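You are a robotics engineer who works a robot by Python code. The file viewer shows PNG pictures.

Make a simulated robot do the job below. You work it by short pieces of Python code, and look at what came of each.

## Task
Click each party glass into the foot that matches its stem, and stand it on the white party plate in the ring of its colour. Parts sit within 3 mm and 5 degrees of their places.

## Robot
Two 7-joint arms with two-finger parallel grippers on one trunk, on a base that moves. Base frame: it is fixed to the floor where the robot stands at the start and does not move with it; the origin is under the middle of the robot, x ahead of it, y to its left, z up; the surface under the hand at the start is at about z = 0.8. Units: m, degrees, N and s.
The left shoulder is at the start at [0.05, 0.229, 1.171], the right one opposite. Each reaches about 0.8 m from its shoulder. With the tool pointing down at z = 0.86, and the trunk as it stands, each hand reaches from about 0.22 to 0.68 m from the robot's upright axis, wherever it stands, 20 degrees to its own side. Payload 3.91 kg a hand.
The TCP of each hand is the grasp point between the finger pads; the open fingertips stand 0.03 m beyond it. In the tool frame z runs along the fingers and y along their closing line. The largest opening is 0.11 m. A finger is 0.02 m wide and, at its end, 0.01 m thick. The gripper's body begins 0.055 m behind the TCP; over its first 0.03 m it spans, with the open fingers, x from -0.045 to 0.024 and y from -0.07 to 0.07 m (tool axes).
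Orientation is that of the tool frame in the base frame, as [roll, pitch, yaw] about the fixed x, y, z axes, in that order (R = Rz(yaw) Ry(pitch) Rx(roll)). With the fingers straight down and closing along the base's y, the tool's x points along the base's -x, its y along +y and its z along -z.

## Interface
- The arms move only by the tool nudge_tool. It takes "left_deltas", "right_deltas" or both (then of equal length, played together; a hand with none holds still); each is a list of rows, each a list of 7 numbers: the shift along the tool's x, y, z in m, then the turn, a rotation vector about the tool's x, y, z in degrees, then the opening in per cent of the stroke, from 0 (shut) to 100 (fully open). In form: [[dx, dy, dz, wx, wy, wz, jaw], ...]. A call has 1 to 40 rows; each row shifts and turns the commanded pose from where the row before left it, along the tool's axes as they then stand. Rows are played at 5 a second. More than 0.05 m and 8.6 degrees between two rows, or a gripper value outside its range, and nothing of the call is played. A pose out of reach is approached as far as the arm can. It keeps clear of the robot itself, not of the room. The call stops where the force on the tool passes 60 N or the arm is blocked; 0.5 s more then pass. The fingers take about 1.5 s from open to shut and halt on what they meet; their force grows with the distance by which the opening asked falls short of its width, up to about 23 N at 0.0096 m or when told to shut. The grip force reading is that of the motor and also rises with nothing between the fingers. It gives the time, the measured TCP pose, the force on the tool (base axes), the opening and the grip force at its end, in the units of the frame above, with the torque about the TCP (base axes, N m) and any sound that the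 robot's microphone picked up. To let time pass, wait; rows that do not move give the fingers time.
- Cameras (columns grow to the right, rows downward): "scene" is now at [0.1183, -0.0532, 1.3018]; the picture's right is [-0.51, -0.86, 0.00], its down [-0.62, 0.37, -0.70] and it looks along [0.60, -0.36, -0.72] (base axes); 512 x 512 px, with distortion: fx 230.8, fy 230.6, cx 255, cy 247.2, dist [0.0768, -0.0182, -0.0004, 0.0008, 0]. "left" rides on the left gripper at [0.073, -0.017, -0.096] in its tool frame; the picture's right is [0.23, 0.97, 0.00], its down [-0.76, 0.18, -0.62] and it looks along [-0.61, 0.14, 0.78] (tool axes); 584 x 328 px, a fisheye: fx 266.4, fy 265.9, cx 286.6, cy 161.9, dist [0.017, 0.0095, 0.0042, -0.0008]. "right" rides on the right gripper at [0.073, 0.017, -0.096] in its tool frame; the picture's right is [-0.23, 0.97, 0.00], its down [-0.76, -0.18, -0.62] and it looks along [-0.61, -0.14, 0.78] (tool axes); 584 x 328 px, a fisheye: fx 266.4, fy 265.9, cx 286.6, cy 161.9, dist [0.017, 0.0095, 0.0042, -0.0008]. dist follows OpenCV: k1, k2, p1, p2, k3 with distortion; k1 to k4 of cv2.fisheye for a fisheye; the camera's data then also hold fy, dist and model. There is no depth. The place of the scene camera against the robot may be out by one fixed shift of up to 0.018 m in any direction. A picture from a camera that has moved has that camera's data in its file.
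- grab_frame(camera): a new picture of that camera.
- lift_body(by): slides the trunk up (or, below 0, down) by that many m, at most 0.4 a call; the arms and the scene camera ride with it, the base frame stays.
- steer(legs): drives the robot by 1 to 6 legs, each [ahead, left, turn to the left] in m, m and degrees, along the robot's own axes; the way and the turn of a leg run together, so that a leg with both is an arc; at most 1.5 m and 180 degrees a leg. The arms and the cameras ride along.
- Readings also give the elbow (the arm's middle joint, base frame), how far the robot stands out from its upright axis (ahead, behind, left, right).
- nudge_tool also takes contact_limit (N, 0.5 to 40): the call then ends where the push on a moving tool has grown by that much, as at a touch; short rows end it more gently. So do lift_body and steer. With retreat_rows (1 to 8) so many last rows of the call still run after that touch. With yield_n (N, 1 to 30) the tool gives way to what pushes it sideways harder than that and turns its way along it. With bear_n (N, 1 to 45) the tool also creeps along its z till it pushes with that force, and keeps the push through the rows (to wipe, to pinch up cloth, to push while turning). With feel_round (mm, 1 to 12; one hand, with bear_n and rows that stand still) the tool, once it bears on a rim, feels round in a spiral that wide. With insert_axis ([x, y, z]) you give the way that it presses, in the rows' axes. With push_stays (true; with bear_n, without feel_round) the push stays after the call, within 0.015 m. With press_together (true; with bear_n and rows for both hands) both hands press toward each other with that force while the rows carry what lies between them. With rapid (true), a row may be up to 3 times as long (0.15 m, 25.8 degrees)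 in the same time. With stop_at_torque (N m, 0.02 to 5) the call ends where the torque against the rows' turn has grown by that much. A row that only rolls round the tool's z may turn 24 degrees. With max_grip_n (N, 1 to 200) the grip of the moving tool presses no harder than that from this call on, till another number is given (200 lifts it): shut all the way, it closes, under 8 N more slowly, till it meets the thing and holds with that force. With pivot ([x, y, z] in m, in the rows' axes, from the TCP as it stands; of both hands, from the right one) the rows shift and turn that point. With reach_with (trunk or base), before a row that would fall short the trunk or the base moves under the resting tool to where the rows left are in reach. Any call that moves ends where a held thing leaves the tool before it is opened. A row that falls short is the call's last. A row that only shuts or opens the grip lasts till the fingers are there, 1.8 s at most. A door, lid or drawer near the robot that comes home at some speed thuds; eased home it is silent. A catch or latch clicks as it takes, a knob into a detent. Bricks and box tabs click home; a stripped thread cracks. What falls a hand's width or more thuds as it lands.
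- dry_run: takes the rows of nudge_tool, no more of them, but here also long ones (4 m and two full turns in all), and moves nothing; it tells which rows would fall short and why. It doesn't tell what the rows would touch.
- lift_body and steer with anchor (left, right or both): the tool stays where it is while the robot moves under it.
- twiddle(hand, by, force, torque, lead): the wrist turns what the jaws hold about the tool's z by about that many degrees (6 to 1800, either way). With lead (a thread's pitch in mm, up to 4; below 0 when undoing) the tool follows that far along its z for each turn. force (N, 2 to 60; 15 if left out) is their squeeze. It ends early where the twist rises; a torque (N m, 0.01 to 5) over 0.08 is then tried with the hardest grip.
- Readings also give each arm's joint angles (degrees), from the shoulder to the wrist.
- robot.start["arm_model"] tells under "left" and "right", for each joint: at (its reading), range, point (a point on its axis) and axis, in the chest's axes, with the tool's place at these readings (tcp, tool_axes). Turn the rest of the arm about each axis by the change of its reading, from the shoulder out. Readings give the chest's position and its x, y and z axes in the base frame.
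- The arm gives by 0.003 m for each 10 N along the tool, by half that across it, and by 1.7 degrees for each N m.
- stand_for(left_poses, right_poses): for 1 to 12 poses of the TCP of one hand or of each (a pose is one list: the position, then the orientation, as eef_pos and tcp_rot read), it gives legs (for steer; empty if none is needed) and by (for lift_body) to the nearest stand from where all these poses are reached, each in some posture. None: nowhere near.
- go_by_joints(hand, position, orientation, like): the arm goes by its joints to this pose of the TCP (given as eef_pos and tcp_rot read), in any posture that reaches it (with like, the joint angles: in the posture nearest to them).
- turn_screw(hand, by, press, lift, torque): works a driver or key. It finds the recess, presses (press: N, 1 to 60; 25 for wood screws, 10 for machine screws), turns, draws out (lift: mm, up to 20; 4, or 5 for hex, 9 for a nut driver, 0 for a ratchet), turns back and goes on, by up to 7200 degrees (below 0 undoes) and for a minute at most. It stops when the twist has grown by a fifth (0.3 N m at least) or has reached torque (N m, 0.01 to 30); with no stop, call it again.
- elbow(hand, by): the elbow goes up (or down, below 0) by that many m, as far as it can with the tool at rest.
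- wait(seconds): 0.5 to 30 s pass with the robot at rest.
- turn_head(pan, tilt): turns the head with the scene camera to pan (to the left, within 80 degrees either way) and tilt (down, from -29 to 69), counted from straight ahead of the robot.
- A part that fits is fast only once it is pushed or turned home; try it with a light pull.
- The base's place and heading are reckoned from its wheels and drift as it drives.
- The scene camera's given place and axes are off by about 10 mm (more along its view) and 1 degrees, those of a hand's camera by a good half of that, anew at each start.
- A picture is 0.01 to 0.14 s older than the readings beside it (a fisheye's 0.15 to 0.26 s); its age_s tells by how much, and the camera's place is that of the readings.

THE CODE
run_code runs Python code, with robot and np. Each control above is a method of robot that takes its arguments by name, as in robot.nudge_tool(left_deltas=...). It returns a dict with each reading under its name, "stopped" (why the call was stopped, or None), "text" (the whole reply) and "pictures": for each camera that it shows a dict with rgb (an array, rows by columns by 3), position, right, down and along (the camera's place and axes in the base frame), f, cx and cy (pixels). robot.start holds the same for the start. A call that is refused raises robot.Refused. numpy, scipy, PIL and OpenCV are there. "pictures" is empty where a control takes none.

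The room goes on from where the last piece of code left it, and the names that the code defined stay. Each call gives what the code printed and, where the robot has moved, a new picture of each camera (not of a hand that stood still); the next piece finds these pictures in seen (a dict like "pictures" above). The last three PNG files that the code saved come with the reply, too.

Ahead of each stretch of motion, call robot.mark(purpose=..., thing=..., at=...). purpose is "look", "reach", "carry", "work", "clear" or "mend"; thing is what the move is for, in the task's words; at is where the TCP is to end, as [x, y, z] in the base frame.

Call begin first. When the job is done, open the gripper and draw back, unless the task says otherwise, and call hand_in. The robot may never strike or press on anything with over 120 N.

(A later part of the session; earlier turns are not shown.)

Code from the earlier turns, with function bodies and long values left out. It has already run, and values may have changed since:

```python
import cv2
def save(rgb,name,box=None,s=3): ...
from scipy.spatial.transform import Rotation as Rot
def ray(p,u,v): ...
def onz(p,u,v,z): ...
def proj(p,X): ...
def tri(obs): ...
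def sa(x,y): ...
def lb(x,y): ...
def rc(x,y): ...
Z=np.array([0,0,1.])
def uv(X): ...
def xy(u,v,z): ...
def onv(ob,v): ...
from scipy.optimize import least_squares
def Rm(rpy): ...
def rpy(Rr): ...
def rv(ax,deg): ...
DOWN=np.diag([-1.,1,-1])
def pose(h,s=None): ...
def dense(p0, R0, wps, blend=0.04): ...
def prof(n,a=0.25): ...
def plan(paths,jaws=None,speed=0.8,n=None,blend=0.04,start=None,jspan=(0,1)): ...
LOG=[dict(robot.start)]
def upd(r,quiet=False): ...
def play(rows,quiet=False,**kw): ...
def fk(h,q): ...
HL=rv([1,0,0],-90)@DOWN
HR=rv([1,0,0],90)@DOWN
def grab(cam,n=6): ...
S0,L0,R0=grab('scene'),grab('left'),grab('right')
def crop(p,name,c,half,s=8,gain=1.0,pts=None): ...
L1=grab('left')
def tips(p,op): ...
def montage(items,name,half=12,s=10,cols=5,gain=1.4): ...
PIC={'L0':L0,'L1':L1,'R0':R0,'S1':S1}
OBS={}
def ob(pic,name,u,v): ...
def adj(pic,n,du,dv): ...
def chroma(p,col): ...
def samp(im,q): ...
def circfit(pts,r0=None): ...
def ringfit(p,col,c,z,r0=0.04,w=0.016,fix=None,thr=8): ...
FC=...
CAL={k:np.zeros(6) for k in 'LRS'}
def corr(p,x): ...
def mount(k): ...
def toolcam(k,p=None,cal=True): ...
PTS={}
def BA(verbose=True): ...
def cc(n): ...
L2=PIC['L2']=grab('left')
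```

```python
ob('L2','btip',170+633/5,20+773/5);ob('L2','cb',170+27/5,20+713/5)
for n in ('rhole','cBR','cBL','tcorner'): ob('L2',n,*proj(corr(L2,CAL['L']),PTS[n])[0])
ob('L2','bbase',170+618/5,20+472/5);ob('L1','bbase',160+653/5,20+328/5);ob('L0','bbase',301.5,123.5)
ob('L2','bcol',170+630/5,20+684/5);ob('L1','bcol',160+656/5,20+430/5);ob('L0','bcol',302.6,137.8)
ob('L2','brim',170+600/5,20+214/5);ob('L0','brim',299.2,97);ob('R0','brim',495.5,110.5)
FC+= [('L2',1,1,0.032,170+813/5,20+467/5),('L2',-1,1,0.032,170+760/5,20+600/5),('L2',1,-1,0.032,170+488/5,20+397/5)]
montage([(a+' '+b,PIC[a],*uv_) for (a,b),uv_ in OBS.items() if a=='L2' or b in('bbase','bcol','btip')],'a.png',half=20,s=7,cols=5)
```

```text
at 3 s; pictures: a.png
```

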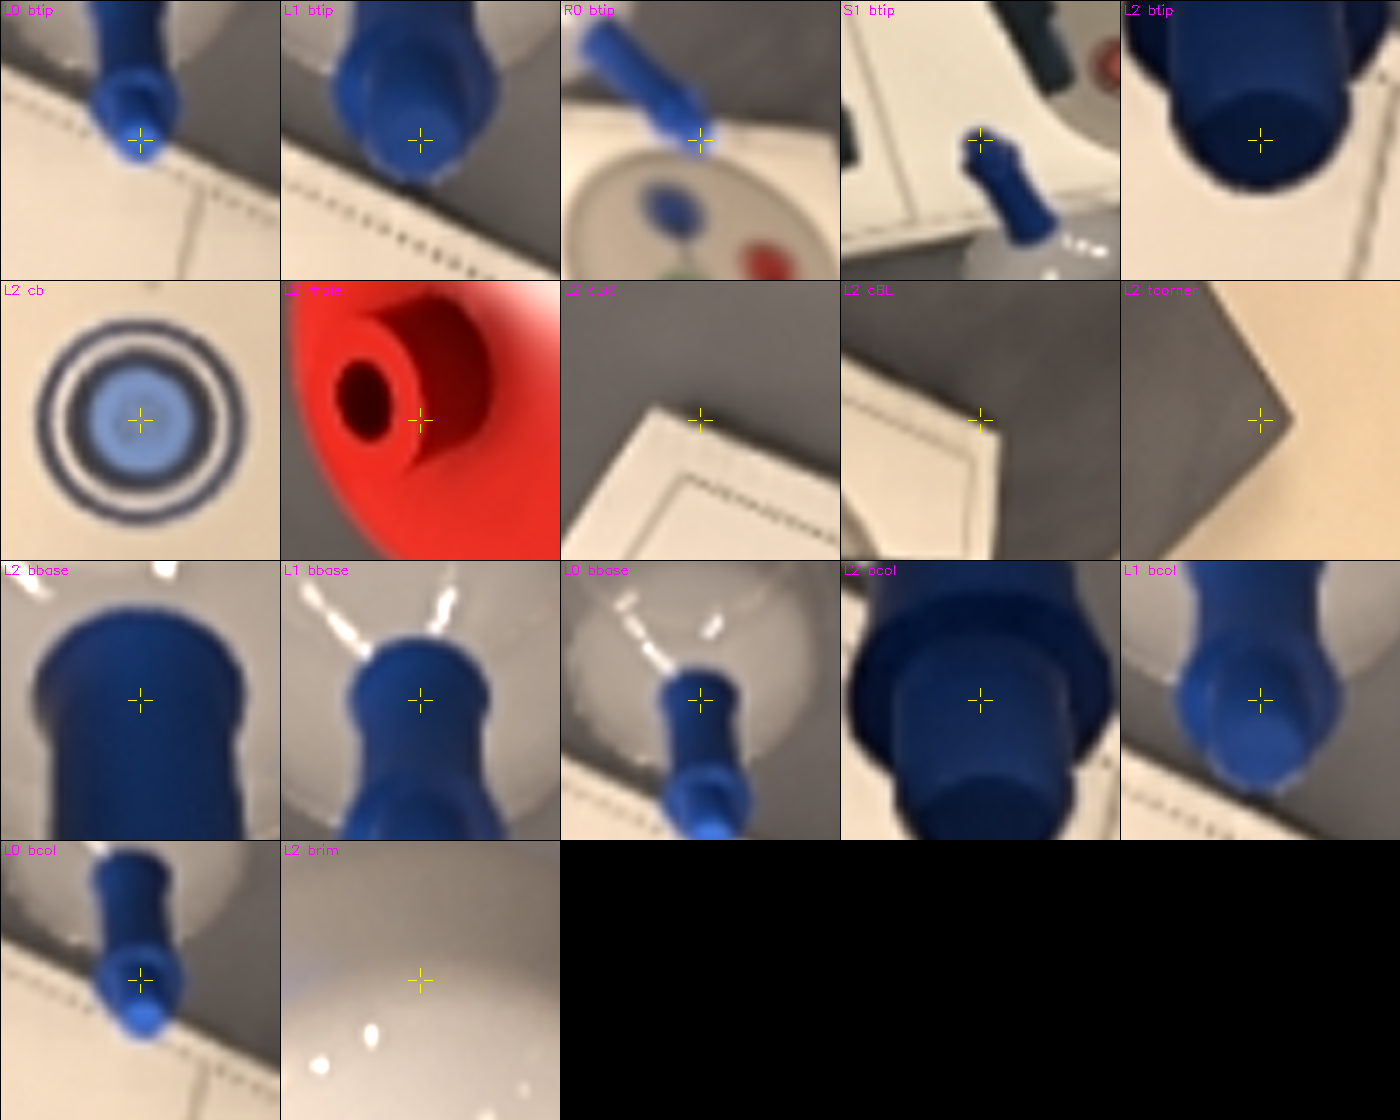

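```python
adj('L2','rhole',-57/7,-20/7);adj('L2','cBR',-47/7,-14/7);adj('L2','cBL',21/7,14/7);adj('L2','tcorner',35/7,0);adj('L2','cb',0.1,0.2);adj('L2','bbase',-0.2,0);adj('L1','bbase',-0.2,0);adj('L1','bcol',-0.3,0)
for p in (L0,L1,L2):
    t,Rr=p['tcp']; print(p['position'],Rr.T@(p['position']-t),Rr.T@p['right'],Rr.T@p['down'],Rr.T@p['along'])
BA(); print(BA.pic)
for s in LOG:
    t,Rr,_=fk('left',s['left_joint angles']); print(t+s['chest position'],rpy(Rr),s['left_eef_pos'],s['left_tcp_rot'])
```

```text
[ 0.3445 -0.0341  1.1899] [ 0.0715 -0.0153 -0.0948] [ 0.226   0.9741 -0.0007] [-0.7617  0.1763 -0.6235] [-0.6072  0.1414  0.7819]
[0.4426 0.0073 1.0758] [ 0.0711 -0.0159 -0.0945] [ 0.2289  0.9734 -0.0008] [-0.7614  0.1785 -0.6233] [-0.6066  0.1433  0.782 ]
[0.4515 0.0075 1.0062] [ 0.0735 -0.0157 -0.0957] [0.2267 0.9739 0.0007] [-0.7606  0.1775 -0.6244] [-0.6084  0.1411  0.7811]
L0 {'bhole': 0.1, 'rhole': 0.2, 'cBR': 0.2, 'cBL': 0.2, 'cb': 0.2, 'cr': 0.0, 'cg': 0.0, 'btip': 0.1, 'tcorner': 0.0, 'rring': 0.0, 'gring': 0.1, 'bbase': 0.2, 'bcol': 0.4, 'brim': 0.4}
L1 {'cb': 0.1, 'btip': 0.3, 'rhole': 0.2, 'cBR': 0.2, 'cBL': 0.5, 'tcorner': 0.2, 'gtip': 0.0, 'bbase': 0.2, 'bcol': 0.3}
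L2 {'btip': 0.2, 'cb': 0.0, 'rhole': 0.1, 'cBR': 0.1, 'cBL': 0.1, 'tcorner': 0.2, 'bbase': 0.1, 'bcol': 0.2, 'brim': 0.2}
R0 {'bhole': 0.3, 'btip': 0.2, 'cBL': 0.3, 'cr': 0.1, 'rring': 0.0, 'gring': 0.1, 'bring': 0.0, 'brim': 0.2}
S1 {'bhole': 0.3, 'cBL': 0.1, 'cb': 0.2, 'cr': 0.1, 'cg': 0.1, 'btip': 0.4, 'rhole': 0.1, 'cBR': 0.4, 'gtip': 0.0, 'rring': 0.1, 'gring': 0.1, 'bring': 0.0}
L fingers [0.2 0.3 1.5 0.8 0.8 0.9 0.6 1.4 1.2 2.4]
R fingers [0.5 0.8 0.4 0.9]
{'L': array([-0.007 , -0.0005,  0.0064, -0.0104,  0.0034,  0.0018]), 'R': array([-0.004 , -0.0029, -0.0009, -0.0083, -0.003 ,  0.0019]), 'S': array([-0.0084, -0.0118, -0.0095, -0.0017,  0.0106, -0.01  ])} [0.009  0.0299] [0.0005 0.0008 0.0009 0.0034 0.003  0.0026 0.0006 0.0009 0.001  0.004
 0.0029 0.0023]
bbase [0.5228 0.0218 0.8785] [0.0015 0.0006 0.0029]
bcol [0.5235 0.022  0.9129] [0.0013 0.0005 0.0021]
bhole [ 0.4586 -0.0733  0.8144] [0.001  0.0007 0.0019]
brim [0.5215 0.0215 0.7974] [0.0012 0.0007 0.0022]
bring [ 0.4895 -0.5605  0.8007] [0.0033 0.003  0.0049]
btip [0.5228 0.0217 0.9246] [0.0011 0.0005 0.0017]
cBL [0.6628 0.2684 0.8051] [0.0028 0.0028 0.0033]
cBR [ 0.5492 -0.1328  0.8   ] [0.0014 0.001  0.0024]
cb [ 0.6    -0.0529  0.847 ] [0.0018 0.0007 0.0024]
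cg [ 0.6177 -0.0395  0.8791] [0.0053 0.0007 0.0058]
cr [ 0.6112 -0.0166  0.8465] [0.0016 0.0008 0.0022]
gring [ 0.635  -0.5295  0.7997] [0.0025 0.002  0.0029]
gtip [ 0.6524 -0.2414  0.9245] [0.0022 0.0017 0.0022]
rhole [ 0.5094 -0.1992  0.8154] [0.0013 0.0012 0.0023]
rring [ 0.5346 -0.4198  0.8002] [0.0017 0.0013 0.0023]
tcorner [0.5175 0.4    0.7961] [0.0018 0.0039 0.0035]
{'L0': array([ 0.0001,  0.0001,  0.0001,  0.0007, -0.0003, -0.0015]), 'L1': array([-0.0002, -0.0002, -0.0056,  0.0004, -0.0008,  0.001 ]), 'L2': array([ 0.0001, -0.0001,  0.0018, -0.0011,  0.0013,  0.0008]), 'R0': array([ 0.0001,  0.0002,  0.    , -0.0006,  0.0002,  0.0002])}
[ 0.4175 -0.019   1.0938] [-179.9996    0.0743 -179.9184] [0.416, -0.0188, 1.0951] [-180.0, 0.0, -180.0]
[0.5146 0.0215 0.979 ] [-179.7523   -0.0788  179.9489] [0.5136, 0.0226, 0.9811] [-179.7, -0.1, 179.9]
[0.5252 0.0225 0.9096] [179.5888   0.2294 179.937 ] [0.5253, 0.0237, 0.9108] [179.7, 0.2, -180.0]
at 3 s; pictures: none, as the robot has not moved
```

```python
upd(robot.wait(seconds=0.5))
L2b=grab('left'); print(L2b['position'],L2['position'],L2b['along'],L2['along'])
def track(pa,pb,q,win=21):
    a=cv2.cvtColor(pa['rgb'],cv2.COLOR_RGB2GRAY);b=cv2.cvtColor(pb['rgb'],cv2.COLOR_RGB2GRAY)
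    return cv2.calcOpticalFlowPyrLK(a,b,np.array(q,np.float32).reshape(-1,1,2),None,winSize=(win,win),maxLevel=1)[0].reshape(-1,2)
for (a,b),q in OBS.items():
    if a=='L2': print(b,track(L2,L2b,[q])-q, track(L2,LOG[-2]['pictures']['left'],[q])-q)
for (a,b),q in OBS.items():
    if a=='L1': print(b,track(L1,LOG[1]['pictures']['left'],[q])-q)
print(LOG[1]['pictures']['left']['position'],L1['position'])
```

```text
clock: 3.9
left_eef_pos: [0.5253, 0.0236, 0.911]
left_tcp_rot: [179.7, 0.2, -180.0]
left_wrist_force: [0.1, -0.2, 0.2]
left_mean force: [-0.43, -0.06, -0.24]
left_ft_torque: [0.01, 0.04, -0.01]
left_gripper_width: 0.032
left_grasp_force: 0.0
left_joint angles: [85.1, 10.9, -95.8, 70.3, -92.7, 82.3, -120.2]
left_elbow: [0.3565, 0.2694, 1.1412]
right_eef_pos: [0.3111, -0.3664, 1.1072]
right_tcp_rot: [179.9, -0.1, 180.0]
right_wrist_force: [0.5, 0.1, 0.2]
right_mean force: [0.08, -0.6, -0.09]
right_ft_torque: [-0.01, 0.04, -0.03]
right_gripper_width: 0.1101
right_grasp_force: 0.0
right_joint angles: [65.0, 83.2, -36.5, 124.2, -75.4, 115.2, -137.1]
right_elbow: [0.1009, -0.5355, 1.165]
trunk travel left (down, up): [-0.391, 0.112]
robot x, y, heading: [0.0018, 0.0027, 0.2]
stands out: [0.571, 0.295, 0.333, 0.601]
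chest position: [0.0009, -0.0003, 1.1702]
chest axes: [[1.0, 0.0, 0.0], [0.0, 1.0, 0.0], [0.0, 0.0, 1.0]]
head pan, tilt: [-30.9, 45.8]
[0.4515 0.0074 1.0065] [0.4515 0.0075 1.0062] [ 0.6111  0.1448 -0.7782] [ 0.6111  0.1452 -0.7782]
Traceback (most recent call last):
  File "code14", line 8, in <module>
    if a=='L2': print(b,track(L2,L2b,[q])-q, track(L2,LOG[-2]['pictures']['left'],[q])-q)
                                                      ~~~~~~~~~~~~~~~~~~~^^^^^^^^
KeyError: 'left'
at 4 s; pictures: scene
```

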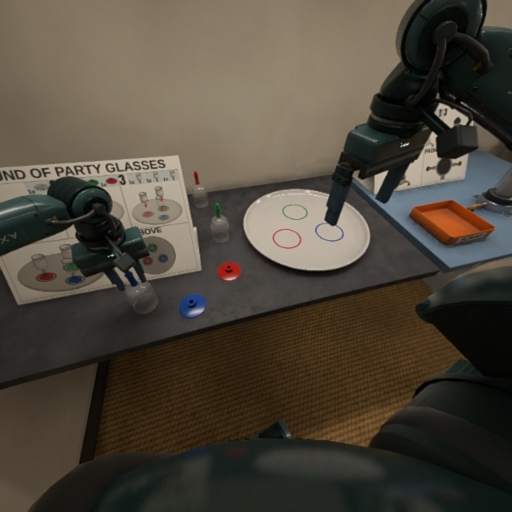

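```python
for (a,b),q in OBS.items():
    if a=='L2': print(b,track(L2,L2b,[q])-q)
print(track(L2,L2b,[c[4:] for c in FC if c[0]=='L2'])-[c[4:] for c in FC if c[0]=='L2'])
```

```text
btip [[0.6531 0.1484]]
cb [[0.6432 0.0268]]
rhole [[0.5934 0.2414]]
cBR [[0.6059 0.2008]]
cBL [[ 0.1501 -0.1962]]
tcorner [[-0.0089 -0.1342]]
bbase [[0.4506 0.3131]]
bcol [[1.2241 0.4951]]
brim [[1.2498 0.0234]]
[[-0.2444 -0.1297]
 [-0.4543 -0.1904]
 [ 0.6978  0.2767]]
at 4 s; pictures: none, as the robot has not moved
```

```python
for (a,b),q in list(OBS.items()):
    if a=='L2': OBS[(a,b)]=tuple(np.array(q)+([0.6,0.2] if b in('bcol','brim') else (track(L2,L2b,[q])-q)[0]))
PIC['L2']=L2b
LOOSE={'L1':12}
def BA(verbose=True):
    names=sorted({n for _,n in OBS if sum(1 for a,b in OBS if b==n)>1}); pics=sorted({a for a,_ in OBS if a[0]!='S'})
    for n in names:
        if n not in PTS: PTS[n]=tri([(PIC[a],*q) for (a,b),q in OBS.items() if b==n])[0]
    x0=np.concatenate([CAL['L'],CAL['R'],CAL['S'],[0.009,0.03],np.zeros(6*len(pics))]+[PTS[n] for n in names]); o=20+6*len(pics)
    TC={k:toolcam(k,cal=False) for k in 'LR'}
    grp={a:[(names.index(b),q,b) for (aa,b),q in OBS.items() if aa==a and b in names] for a in {a for a,_ in OBS}}
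    lo=np.array([LOOSE.get(a,1) for a in pics])[:,None]
    def f(x,rep=False):
        C=dict(L=x[:6],R=x[6:12],S=x[12:18]); X=x[o:].reshape(-1,3); res=[]
        for a,g in sorted(grp.items()):
            if not g: continue
            c=C[a[0]]+(x[20+6*pics.index(a):26+6*pics.index(a)] if a in pics else 0)
            e=proj(corr(PIC[a],c),X[[i for i,_,_ in g]])-np.array([q for _,q,_ in g]); res.append(e.ravel()/0.3)
            if rep: print(a,{n:round(float(np.linalg.norm(ee)),1) for (_,_,n),ee in zip(g,e)})
        for k in 'LR':
            F=[c for c in FC if c[0][0]==k]
            e=proj(corr(TC[k],C[k]),np.array([[c[1]*x[18],c[2]*c[3]/2,x[19]] for c in F]))-np.array([c[4:] for c in F]); res.append(e.ravel()/0.8)
            if rep: print(k,'fingers',np.linalg.norm(e,axis=1).round(1))
        for k,s in (('L',1),('R',1),('S',2)): res.append(C[k]/np.array([.004]*3+[.008]*3)/s)
        res.append((x[18:20]-[0.009,0.03])/0.001)
        res.append((x[20:o].reshape(-1,6)/np.array([.0005]*3+[.0015]*3)/lo).ravel())
        return np.concatenate(res)
    s=least_squares(f,x0,loss='soft_l1',f_scale=2,x_scale=0.001); x=s.x
    CAL.update(L=x[:6],R=x[6:12],S=x[12:18]); sd=np.sqrt(np.diag(np.linalg.inv(s.jac.T@s.jac)))
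    for i,n in enumerate(names): PTS[n]=x[o+3*i:o+3*i+3]
    BA.pic={a:x[20+6*i:26+6*i] for i,a in enumerate(pics)}
    if verbose:
        f(x,True); print(CAL,x[18:20],sd[:12]); print(BA.pic)
        for i,n in enumerate(names): print(n,PTS[n],sd[o+3*i:o+3*i+3])
FC=[c for c in FC if c[0] in('L0','R0')]
BA()
t,Rr=pose('left')
for n in ('btip','bcol','bbase','brim'): print(n,Rr.T@(PTS[n]-t))
c=cc('L2')
for n,(xa,xb,y) in dict(brim=(428,775,214),bbase=(543,693,472),bcol=(535,726,684),btip=(569,698,750)).items():
    print(n,np.linalg.norm(onz(c,170+xa/5,20+y/5,PTS[n][2])-onz(c,170+xb/5,20+y/5,PTS[n][2])))
def profile(c,q,ax,axd=Z):
    o,d=ray(c,*q); n=np.cross(d,axd); n/=np.linalg.norm(n); A=np.c_[d,-axd,n]; s=np.linalg.solve(A,ax-o); return round(s[1],4),round(abs(s[2]),4)
for q in [(375,215),(430,232),(480,290),(530,360),(545,410),(255,410),(262,450),(320,520),(400,550)]: print(profile(cc('R0'),(470+q[0]/10,85+q[1]/10),PTS['brim']))
```

```text
L0 {'bhole': 0.1, 'rhole': 0.1, 'cBR': 0.2, 'cBL': 0.1, 'cb': 0.1, 'cr': 0.0, 'cg': 0.0, 'btip': 0.1, 'tcorner': 0.1, 'rring': 0.1, 'gring': 0.1, 'bbase': 0.2, 'bcol': 0.3, 'brim': 0.4}
L1 {'cb': 0.0, 'btip': 0.4, 'rhole': 0.1, 'cBR': 0.0, 'cBL': 0.3, 'tcorner': 0.3, 'gtip': 0.0, 'bbase': 0.1, 'bcol': 0.3}
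L2 {'btip': 0.2, 'cb': 0.0, 'rhole': 0.0, 'cBR': 0.1, 'cBL': 0.1, 'tcorner': 0.2, 'bbase': 0.1, 'bcol': 0.2, 'brim': 0.2}
R0 {'bhole': 0.3, 'btip': 0.2, 'cBL': 0.3, 'cr': 0.1, 'rring': 0.0, 'gring': 0.1, 'bring': 0.0, 'brim': 0.2}
S1 {'bhole': 0.3, 'cBL': 0.1, 'cb': 0.2, 'cr': 0.1, 'cg': 0.1, 'btip': 0.4, 'rhole': 0.1, 'cBR': 0.4, 'gtip': 0.0, 'rring': 0.1, 'gring': 0.1, 'bring': 0.0}
L fingers [0.3 0.2 0.6 1.3]
R fingers [0.3 0.5 0.2 0.5]
{'L': array([-0.007 , -0.0008,  0.0058, -0.0122,  0.0047,  0.0007]), 'R': array([-0.0043, -0.003 , -0.0012, -0.0092, -0.0007,  0.0018]), 'S': array([-0.0073, -0.0119, -0.0095, -0.0013,  0.0087, -0.0098])} [0.0093 0.0299] [0.0005 0.0008 0.0009 0.0035 0.0031 0.0027 0.0005 0.0009 0.001  0.0041
 0.0027 0.0023]
{'L0': array([-0.0001, -0.0001, -0.0002,  0.0012, -0.0005, -0.001 ]), 'L1': array([-0.0002, -0.0004, -0.0073, -0.0005, -0.0013,  0.002 ]), 'L2': array([-0.    , -0.0002,  0.0003, -0.0012,  0.0006,  0.0015]), 'R0': array([ 0.0002,  0.0002, -0.    , -0.0005,  0.0003,  0.0002])}
bbase [0.521  0.0214 0.8814] [0.0016 0.0007 0.0029]
bcol [0.5218 0.0216 0.9152] [0.0013 0.0006 0.002 ]
bhole [ 0.4579 -0.0731  0.8161] [0.001  0.0007 0.0017]
brim [0.5203 0.0215 0.7994] [0.001  0.0007 0.0019]
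bring [ 0.4894 -0.5592  0.8018] [0.0033 0.0029 0.005 ]
btip [0.5213 0.0214 0.9266] [0.0011 0.0006 0.0016]
cBL [0.661  0.2678 0.8076] [0.0023 0.0024 0.0026]
cBR [ 0.548  -0.1323  0.8024] [0.0012 0.0009 0.002 ]
cb [ 0.5985 -0.0528  0.8492] [0.0014 0.0007 0.002 ]
cg [ 0.6159 -0.0394  0.8814] [0.0052 0.0008 0.0057]
cr [ 0.6098 -0.0165  0.8485] [0.0015 0.0008 0.002 ]
gring [ 0.6343 -0.528   0.8011] [0.0026 0.0018 0.0029]
gtip [ 0.6499 -0.2402  0.927 ] [0.0019 0.0017 0.002 ]
rhole [ 0.5083 -0.1985  0.8176] [0.0011 0.001  0.0018]
rring [ 0.5342 -0.4187  0.8015] [0.0017 0.0012 0.0023]
tcorner [0.516  0.3991 0.7984] [0.0016 0.0033 0.0029]
btip [ 0.004  -0.0021 -0.0156]
bcol [ 0.0035 -0.002  -0.0042]
bbase [ 0.0044 -0.0024  0.0296]
brim [ 0.0053 -0.0027  0.1115]
brim 0.05421583681418267
bbase 0.015426277522129859
bcol 0.015817055546490287
btip 0.009652078624887305
(np.float64(0.0195), np.float64(0.0233))
(np.float64(0.0338), np.float64(0.0279))
(np.float64(0.0522), np.float64(0.0255))
(np.float64(0.0717), np.float64(0.0216))
(np.float64(0.0814), np.float64(0.0164))
(np.float64(0.0268), np.float64(0.0237))
(np.float64(0.0353), np.float64(0.0285))
(np.float64(0.0581), np.float64(0.03))
(np.float64(0.0769), np.float64(0.0227))
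at 4 s; pictures: none, as the robot has not moved
```

```python
def still(rows,n=2,jaws=None):
    for k in rows:
        j=(jaws or {}).get(k[:-7],rows[k][-1][6]); rows[k]=rows[k]+[[0,0,0,0,0,0,float(j)] for i in range(n)]
    return rows
robot.mark(purpose='reach',thing='blue party glass',at=[0.5213,0.0215,0.915])
r=play(still(plan({'left':[([0.5213,0.0215,0.915],DOWN)]},n=2),2,{'left':0}),max_grip_n=18)
L3=grab('left')
crop(L3,'a.png',(300,130),(130,110),5,1.3,proj(corr(L3,CAL['L']),[PTS['btip'],PTS['bbase'],PTS['brim']]))
```

```text
clock: 5.7
left_eef_pos: [0.5214, 0.0224, 0.9146]
left_tcp_rot: [-179.7, 0.1, 180.0]
left_wrist_force: [-1.2, -0.9, 2.0]
left_mean force: [0.0, -0.52, 1.31]
left_ft_torque: [0.03, 0.04, 0.0]
left_gripper_width: 0.0128
left_grasp_force: 15.6
left_joint angles: [85.3, 11.4, -95.4, 71.3, -92.3, 82.4, -119.8]
left_elbow: [0.3597, 0.2705, 1.145]
right_eef_pos: [0.311, -0.3664, 1.1072]
right_tcp_rot: [179.9, -0.1, 180.0]
right_wrist_force: [-0.2, -0.3, 0.4]
right_mean force: [-0.3, 0.05, -0.02]
right_ft_torque: [0.02, -0.02, 0.0]
right_gripper_width: 0.1101
right_grasp_force: 0.2
right_joint angles: [65.0, 83.2, -36.5, 124.2, -75.4, 115.2, -137.1]
right_elbow: [0.1009, -0.5355, 1.165]
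left joints allow a turn about the tool's z of: [50.0, -290.0]
trunk travel left (down, up): [-0.391, 0.112]
robot x, y, heading: [0.0018, 0.0027, 0.2]
stands out: [0.568, 0.295, 0.335, 0.601]
chest position: [0.0008, -0.0003, 1.1702]
chest axes: [[1.0, 0.0, 0.0001], [0.0, 1.0, 0.0], [-0.0001, 0.0, 1.0]]
head pan, tilt: [-30.9, 45.8]
a.png origin 170 20 scale 5
at 6 s; pictures: scene, left, a.png
```

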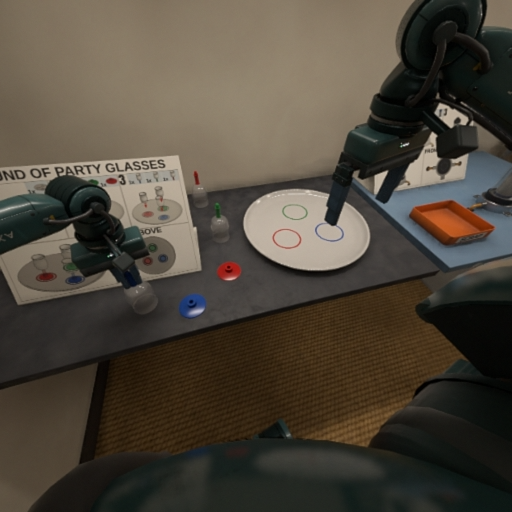

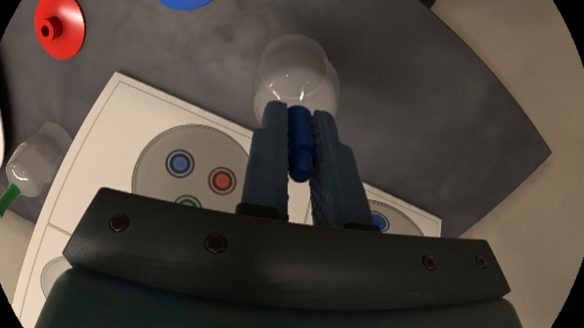

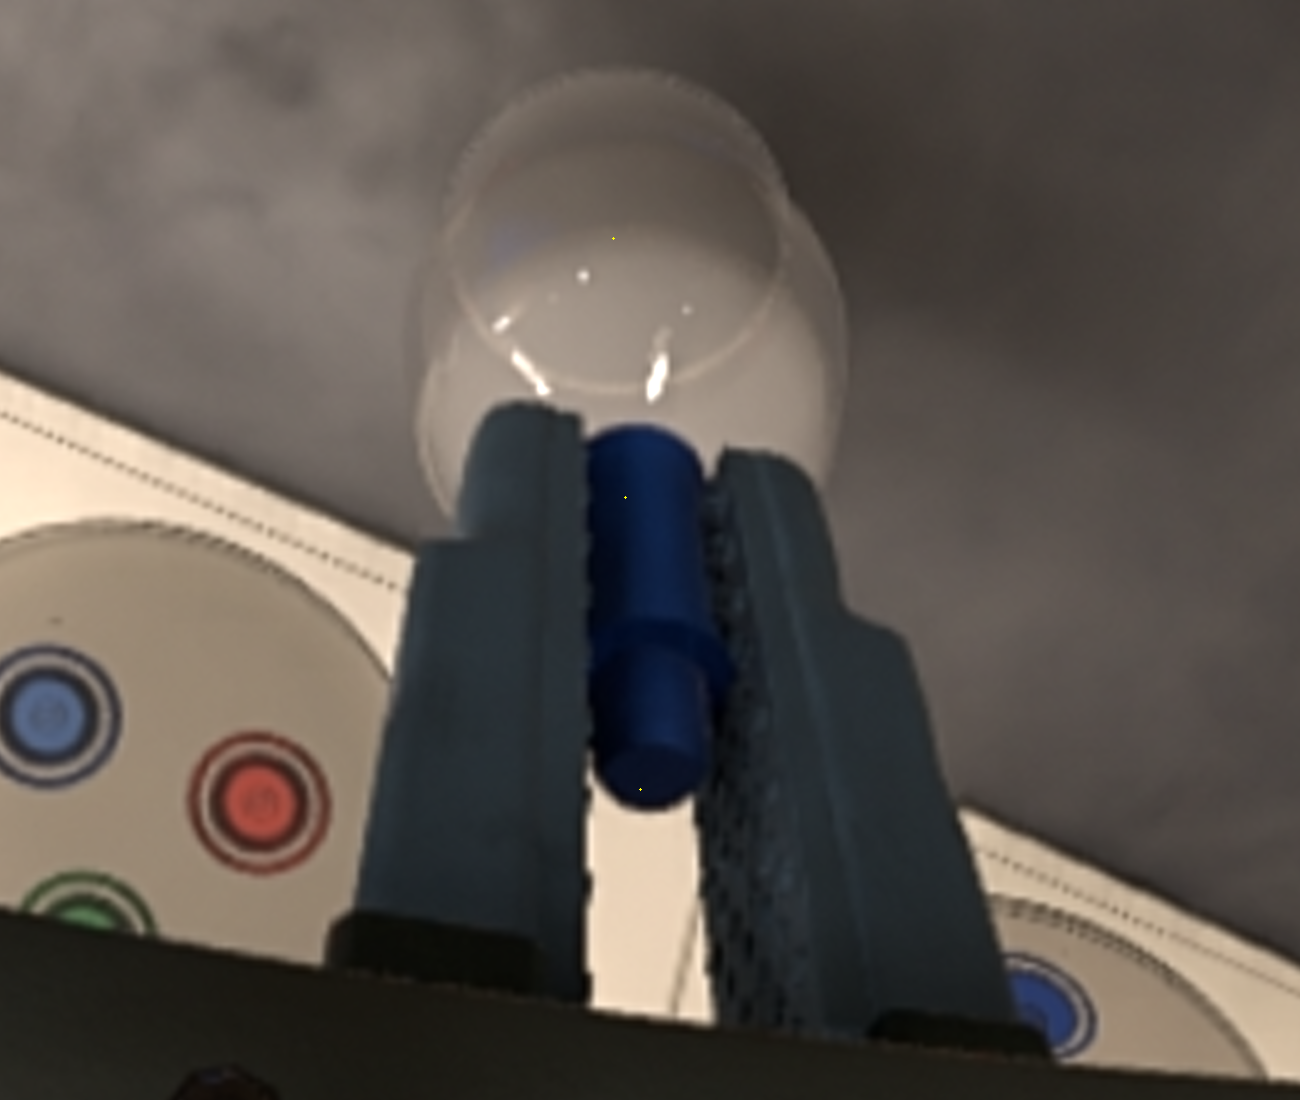

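```python
robot.mark(purpose='carry',thing='blue party glass',at=[0.43,-0.02,1.04])
rows=plan({'left':[([0.515,0.022,0.985],DOWN),([0.43,-0.02,1.04],HL)],'right':[([0.43,-0.19,1.04],HR)]},{'right':75},speed=0.7,blend=0.03)
print(len(rows['left_deltas']),robot.dry_run(**rows)['text'])
r=play(still(rows,2))
L4=grab('left');R4=grab('right');S4=grab('scene')
def axis_pts(h,zs): t,Rr=pose(h); return np.array([t+Rr[:,2]*z for z in zs])
G=axis_pts('left',[-0.012,0,0.034,0.115])
crop(L4,'a.png',(300,110),(130,110),4,1.3,proj(corr(L4,CAL['L']),G))
crop(R4,'b.png',(300,110),(130,110),4,1.3,proj(corr(R4,CAL['R']),G))
crop(S4,'c.png',proj(S4,G[3])[0],(100,70),6,1.6,proj(corr(S4,CAL['S']),G))
```

```text
23 every row is in reach
clock: 10.8
left_eef_pos: [0.4304, -0.0204, 1.0402]
left_tcp_rot: [-90.5, 0.0, -179.7]
left_wrist_force: [0.1, 0.2, -0.1]
left_mean force: [-0.46, -0.19, -0.29]
left_ft_torque: [0.01, 0.01, 0.0]
left_gripper_width: 0.0128
left_grasp_force: 15.4
left_joint angles: [42.3, 34.7, -52.3, 104.3, -52.9, 39.5, -158.6]
left_elbow: [0.2357, 0.3899, 0.9849]
right_eef_pos: [0.431, -0.1894, 1.0407]
right_tcp_rot: [90.5, 0.0, -179.8]
right_wrist_force: [0.6, -0.1, 0.3]
right_mean force: [-0.09, 0.16, -0.44]
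right_ft_torque: [-0.03, -0.02, 0.0]
right_gripper_width: 0.083
right_grasp_force: 0.0
right_joint angles: [26.6, 55.0, -27.9, 97.9, -33.6, 67.9, -172.3]
right_elbow: [0.149, -0.478, 1.0153]
left joints allow a turn about the tool's z of: [20.0, -360.0]
right joints allow a turn about the tool's z of: [360.0, -20.0]
trunk travel left (down, up): [-0.391, 0.112]
robot x, y, heading: [0.0018, 0.0027, 0.2]
stands out: [0.479, 0.295, 0.464, 0.549]
chest position: [-0.0007, 0.0008, 1.1711]
chest axes: [[1.0, 0.0, -0.0001], [0.0, 1.0, 0.0], [0.0001, 0.0, 1.0]]
head pan, tilt: [-30.9, 45.8]
a.png origin 170 0 scale 4
b.png origin 170 0 scale 4
c.png origin 103 154 scale 6
at 11 s; pictures: scene, right, left, a.png, b.png, c.png
```

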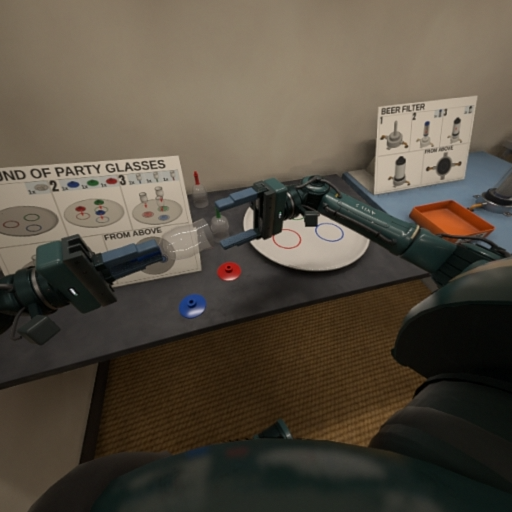

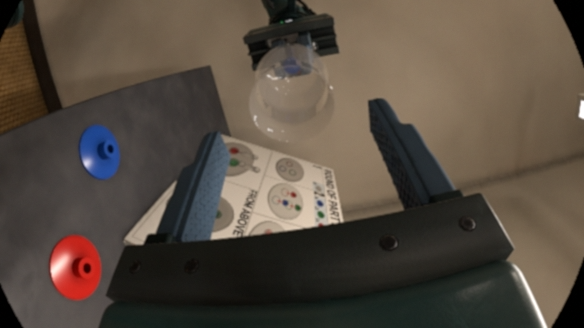

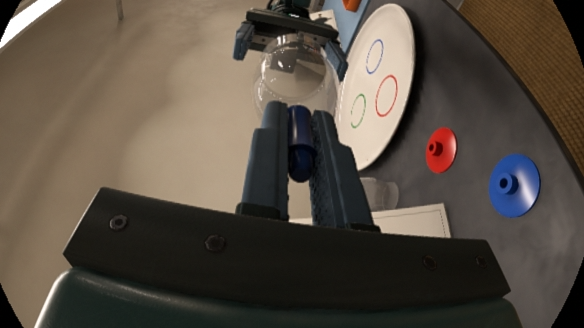

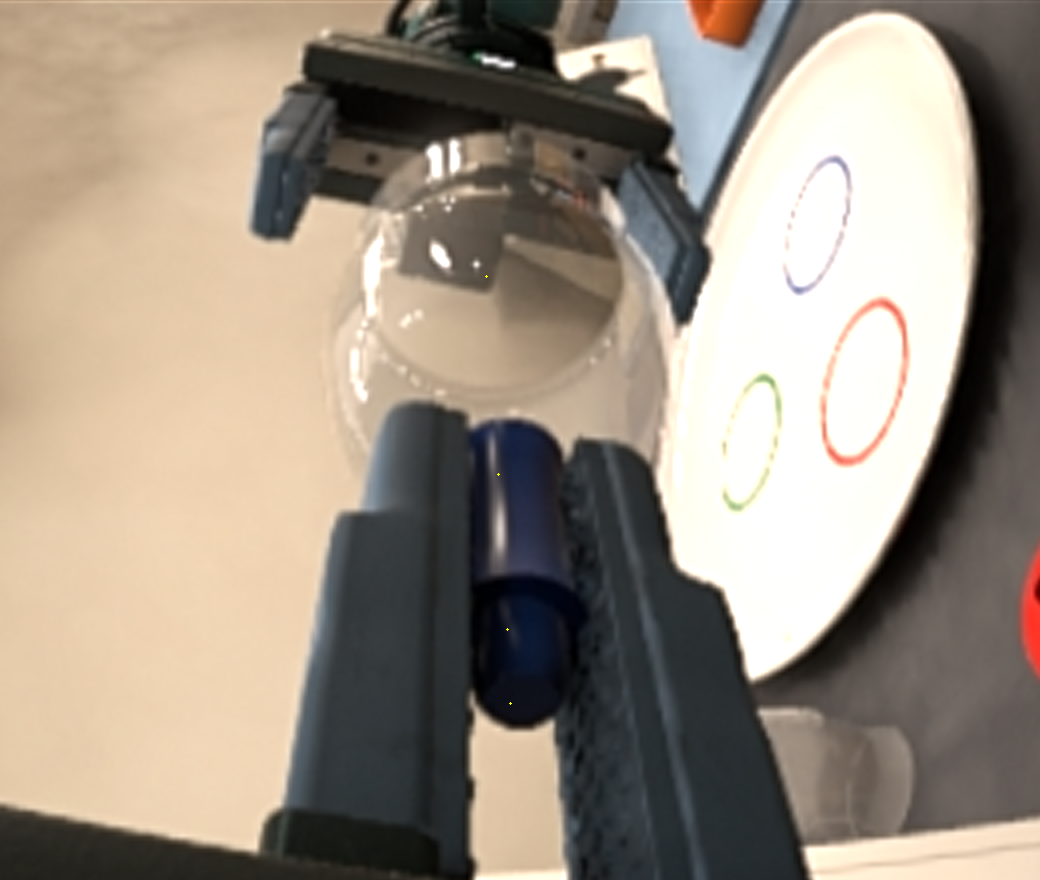

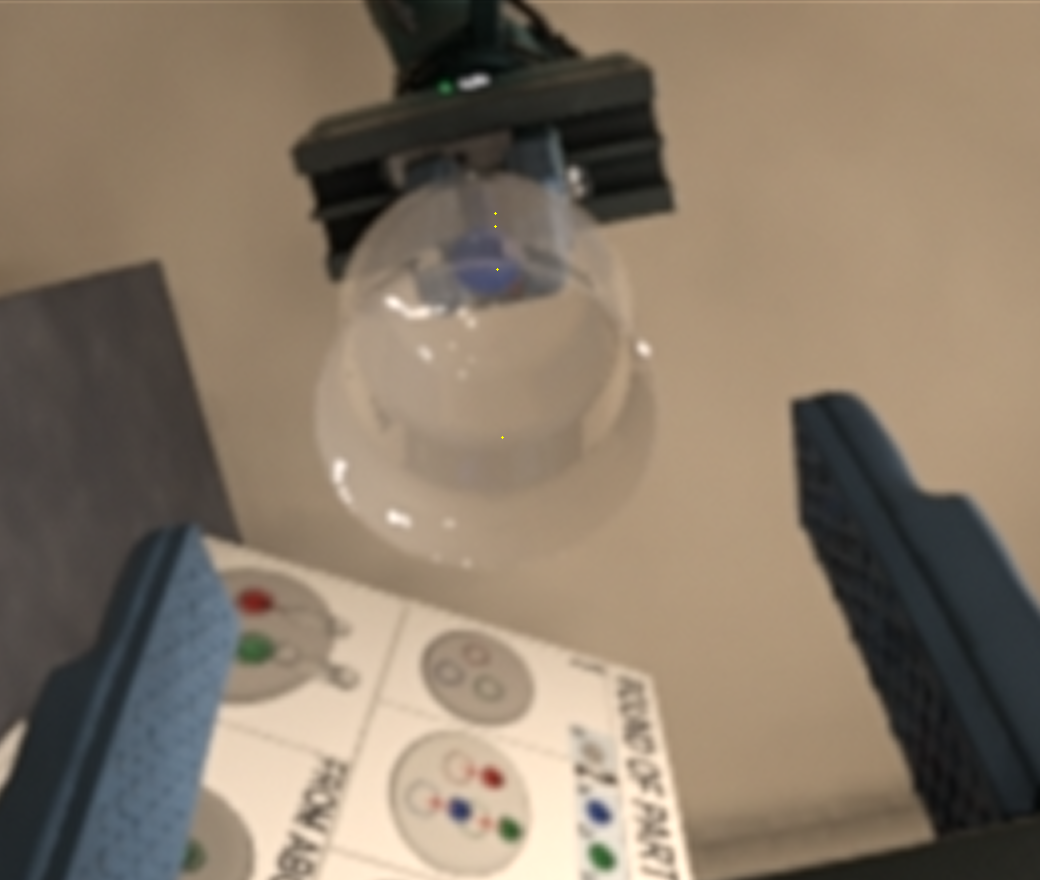

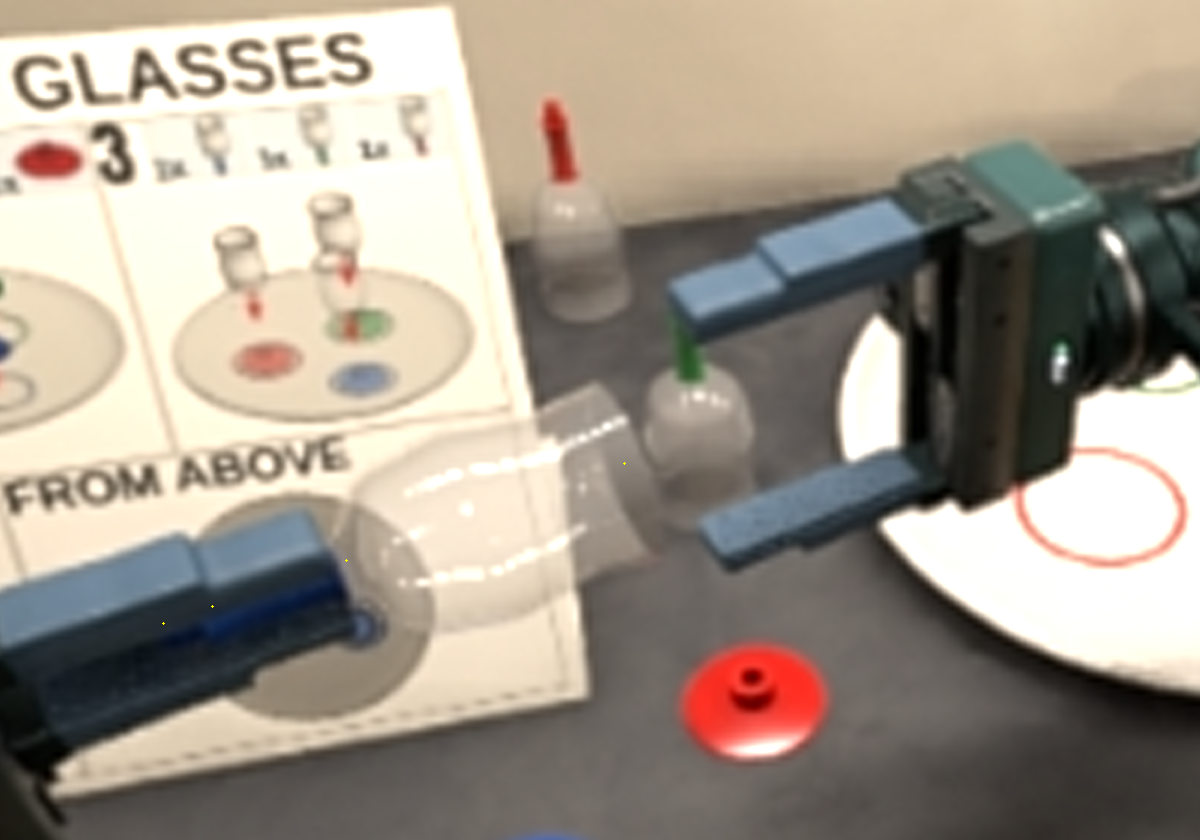

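```python
PIC['L4']=L4;PIC['R4']=R4;PIC['S4']=S4
def seed(pic,names):
    c=corr(PIC[pic],CAL[pic[0]])
    for n in names:
        if n.endswith('ring'):
            X,rad,e,k=ringfit(c,n[0],PTS[n],PTS[n][2],r0=0.043,w=0.012); print(pic,n,X,rad,e,k); ob(pic,n,*proj(c,X)[0])
        else: ob(pic,n,*proj(c,PTS[n])[0])
def show(pics,half=14,s=10,name='a.png'): montage([(a+' '+b,PIC[a],*q) for (a,b),q in OBS.items() if a in pics and not b.endswith('ring')],name,half=half,s=s,cols=5)
seed('L4',['bhole','rhole','cBR','rring','gring','bring']);seed('R4',['bhole','rhole','cBR','tcorner'])
show(['L4','R4'])
def circle(c,n,r,k=48):
    n=np.array(n,float)/np.linalg.norm(n); a=np.cross(n,[1,0.1,0]);a/=np.linalg.norm(a);b=np.cross(n,a);t=np.linspace(0,2*np.pi,k,endpoint=False)
    return np.array(c)+r*(np.cos(t)[:,None]*a+np.sin(t)[:,None]*b)
ax=G[3]-G[0]; d=np.array([-0.001,0,-0.002])
Q=np.r_[circle(G[3]+d,ax,0.027),circle(G[2]+d*.7,ax,0.0077,16)]
crop(R4,'b.png',(292,92),60,8,1.5,proj(corr(R4,CAL['R']),Q))
crop(L4,'c.png',(295,85),60,8,1.2,proj(corr(L4,CAL['L']),Q))
```

```text
L4 rring [ 0.5329 -0.424   0.8015] 0.04375309728844329 0.0001864937458344769 90
L4 gring [ 0.6334 -0.534   0.8011] 0.043774619726438146 0.00016763424741544908 77
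L4 bring [ 0.4878 -0.5647  0.8018] 0.04372658640203457 0.0002138258595656417 88
b.png origin 232 32 scale 8
c.png origin 235 25 scale 8
at 11 s; pictures: a.png, b.png, c.png
```

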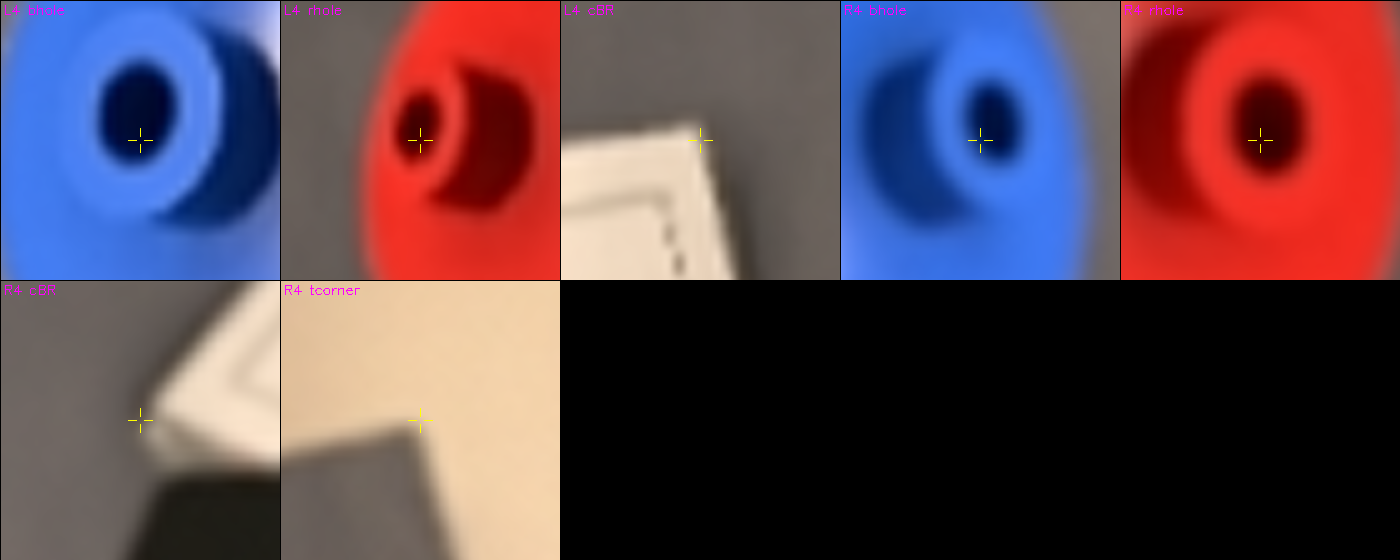

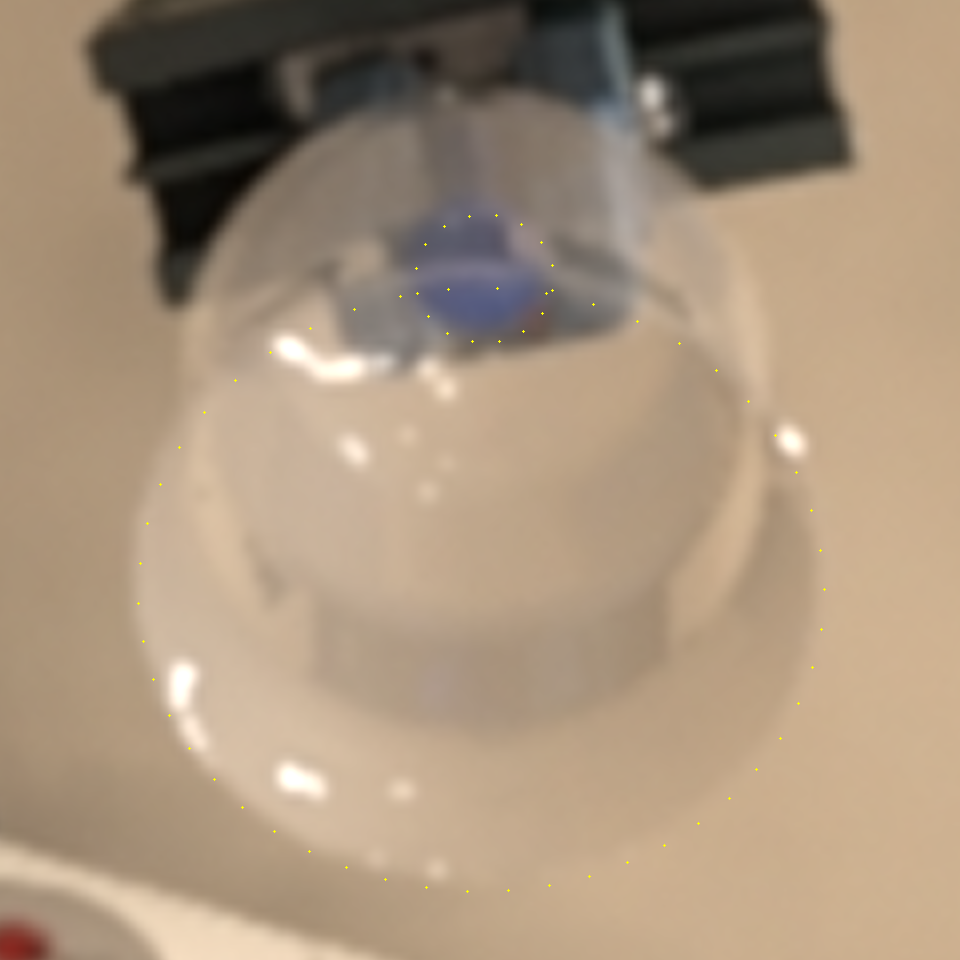

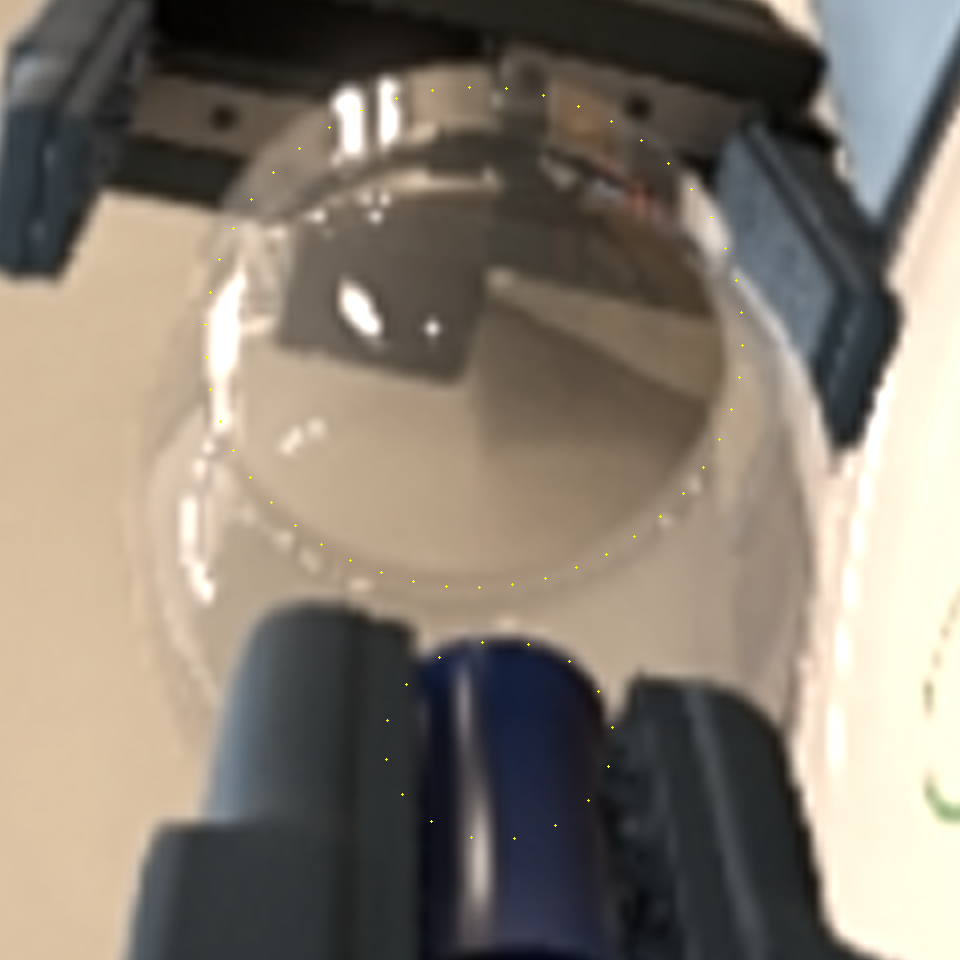

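```python
adj('L4','bhole',-0.3,-2.6);adj('L4','rhole',-0.2,-1.1);adj('L4','cBR',-0.2,-1.7);adj('R4','bhole',1.4,-1.9);adj('R4','rhole',0.9,-1.3);adj('R4','cBR',0.9,-1.5);adj('R4','tcorner',-0.4,0.3)
ob('R4','hrim',*(proj(corr(R4,CAL['R']),G[3]+d)[0]+[-3/8,-14/8]));ob('L4','hrim',*(proj(corr(L4,CAL['L']),G[3]+d)[0]+[-2/8,-14/8]))
ob('R4','hbase',232+472/8,32+270/8);ob('L4','hbase',*(proj(corr(L4,CAL['L']),G[2]+d*.7)[0]+[3/8,-3/8]))
FC+=[('R4',1,1,0.083,170+790/4,402/4),('R4',-1,1,0.083,170+798/4,522/4),('R4',1,-1,0.083,170+197/4,522/4),('R4',-1,-1,0.083,170+243/4,625/4)]
BA()
for h in ('left','right'):
    t,Rr=pose(h); print(h,[Rr.T@(PTS[n]-t) for n in ('hbase','hrim')])
c=corr(S4,CAL['S']); axd=PTS['hbase']-PTS['hrim']; axd/=np.linalg.norm(axd)
for q in [(598,382),(545,412),(480,418),(420,440),(370,472),(663,552),(585,580),(520,612),(460,632),(400,625)]: print(profile(c,(103+q[0]/6,154+q[1]/6),PTS['hrim'],axd))
```

```text
L0 {'bhole': 0.3, 'rhole': 0.2, 'cBR': 0.2, 'cBL': 0.1, 'cb': 0.1, 'cr': 0.0, 'cg': 0.0, 'btip': 0.1, 'tcorner': 0.1, 'rring': 0.2, 'gring': 0.2, 'bbase': 0.1, 'bcol': 0.3, 'brim': 0.3}
L1 {'cb': 0.0, 'btip': 0.4, 'rhole': 0.0, 'cBR': 0.1, 'cBL': 0.2, 'tcorner': 0.2, 'gtip': 0.0, 'bbase': 0.1, 'bcol': 0.3}
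L2 {'btip': 0.2, 'cb': 0.1, 'rhole': 0.1, 'cBR': 0.1, 'cBL': 0.3, 'tcorner': 0.2, 'bbase': 0.1, 'bcol': 0.2, 'brim': 0.2}
L4 {'bhole': 0.2, 'rhole': 0.3, 'cBR': 0.2, 'rring': 0.1, 'gring': 0.1, 'bring': 0.0, 'hrim': 0.2, 'hbase': 0.1}
R0 {'bhole': 0.3, 'btip': 0.2, 'cBL': 0.6, 'cr': 0.1, 'rring': 0.1, 'gring': 0.1, 'bring': 0.0, 'brim': 0.3}
R4 {'bhole': 0.2, 'rhole': 0.1, 'cBR': 0.1, 'tcorner': 0.2, 'hrim': 0.1, 'hbase': 0.3}
S1 {'bhole': 0.3, 'cBL': 0.1, 'cb': 0.2, 'cr': 0.0, 'cg': 0.1, 'btip': 0.4, 'rhole': 0.1, 'cBR': 0.4, 'gtip': 0.0, 'rring': 0.1, 'gring': 0.1, 'bring': 0.1}
L fingers [0.3 0.3 0.5 1.6]
R fingers [0.9 0.2 0.2 0.6 0.1 0.9 0.4 0.4]
{'L': array([-0.0067,  0.0002,  0.005 , -0.0114,  0.0017,  0.0015]), 'R': array([-0.0033, -0.0024, -0.0022, -0.0093, -0.0012,  0.0025]), 'S': array([-0.0086, -0.0123, -0.01  , -0.0005,  0.0108, -0.0097])} [0.0094 0.0286] [0.0004 0.0005 0.0005 0.0022 0.0022 0.0018 0.0004 0.0005 0.0006 0.0021
 0.0022 0.0017]
{'L0': array([ 0.0003, -0.0001, -0.0004,  0.0013, -0.    , -0.0011]), 'L1': array([-0.0002, -0.0009, -0.0074, -0.0014, -0.0011,  0.0016]), 'L2': array([-0.0001, -0.0003,  0.0002, -0.001 ,  0.0006,  0.0012]), 'L4': array([-0.0001,  0.0002,  0.0002, -0.0003, -0.0003,  0.0005]), 'R0': array([ 0.0003,  0.0001,  0.    , -0.0004,  0.    , -0.0001]), 'R4': array([-0.0001,  0.0002, -0.0002, -0.0003,  0.0003,  0.0005])}
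bbase [0.5206 0.021  0.8833] [0.0015 0.0007 0.0027]
bcol [0.5213 0.0213 0.917 ] [0.0012 0.0006 0.0017]
bhole [ 0.4568 -0.0731  0.8192] [0.0005 0.0006 0.0007]
brim [0.5199 0.021  0.8019] [0.0008 0.0007 0.0015]
bring [ 0.4874 -0.5568  0.8059] [0.0013 0.0016 0.002 ]
btip [0.5208 0.0211 0.9284] [0.0009 0.0005 0.0011]
cBL [0.661  0.2667 0.8086] [0.0021 0.0024 0.0023]
cBR [ 0.5471 -0.1323  0.8047] [0.0007 0.0007 0.0008]
cb [ 0.5981 -0.0532  0.8507] [0.0013 0.0007 0.0014]
cg [ 0.6151 -0.0398  0.8832] [0.0052 0.0006 0.0055]
cr [ 0.6086 -0.017   0.8509] [0.0013 0.0007 0.0015]
gring [ 0.6312 -0.5257  0.8056] [0.0017 0.0015 0.0019]
gtip [ 0.6488 -0.24    0.9289] [0.0017 0.0016 0.0014]
hbase [ 0.4298 -0.0527  1.0385] [0.0005 0.0009 0.0004]
hrim [ 0.4296 -0.1355  1.038 ] [0.0005 0.001  0.0004]
rhole [ 0.5078 -0.1986  0.8194] [0.0007 0.0007 0.0008]
rring [ 0.5321 -0.4173  0.8055] [0.0011 0.001  0.0015]
tcorner [0.5171 0.4    0.7978] [0.0011 0.0031 0.0022]
left [array([0.0007, 0.0014, 0.0323]), array([0.0015, 0.0012, 0.1151])]
right [array([ 0.0007, -0.001 ,  0.1367]), array([ 0.0013, -0.0022,  0.0539])]
(np.float64(-0.0007), np.float64(0.0275))
(np.float64(0.0168), np.float64(0.0239))
(np.float64(0.0345), np.float64(0.0279))
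(np.float64(0.0518), np.float64(0.0271))
(np.float64(0.067), np.float64(0.0229))
(np.float64(-0.0008), np.float64(0.0261))
(np.float64(0.0236), np.float64(0.0258))
(np.float64(0.044), np.float64(0.0278))
(np.float64(0.0611), np.float64(0.0271))
(np.float64(0.0749), np.float64(0.0194))
at 11 s; pictures: none, as the robot has not moved
```

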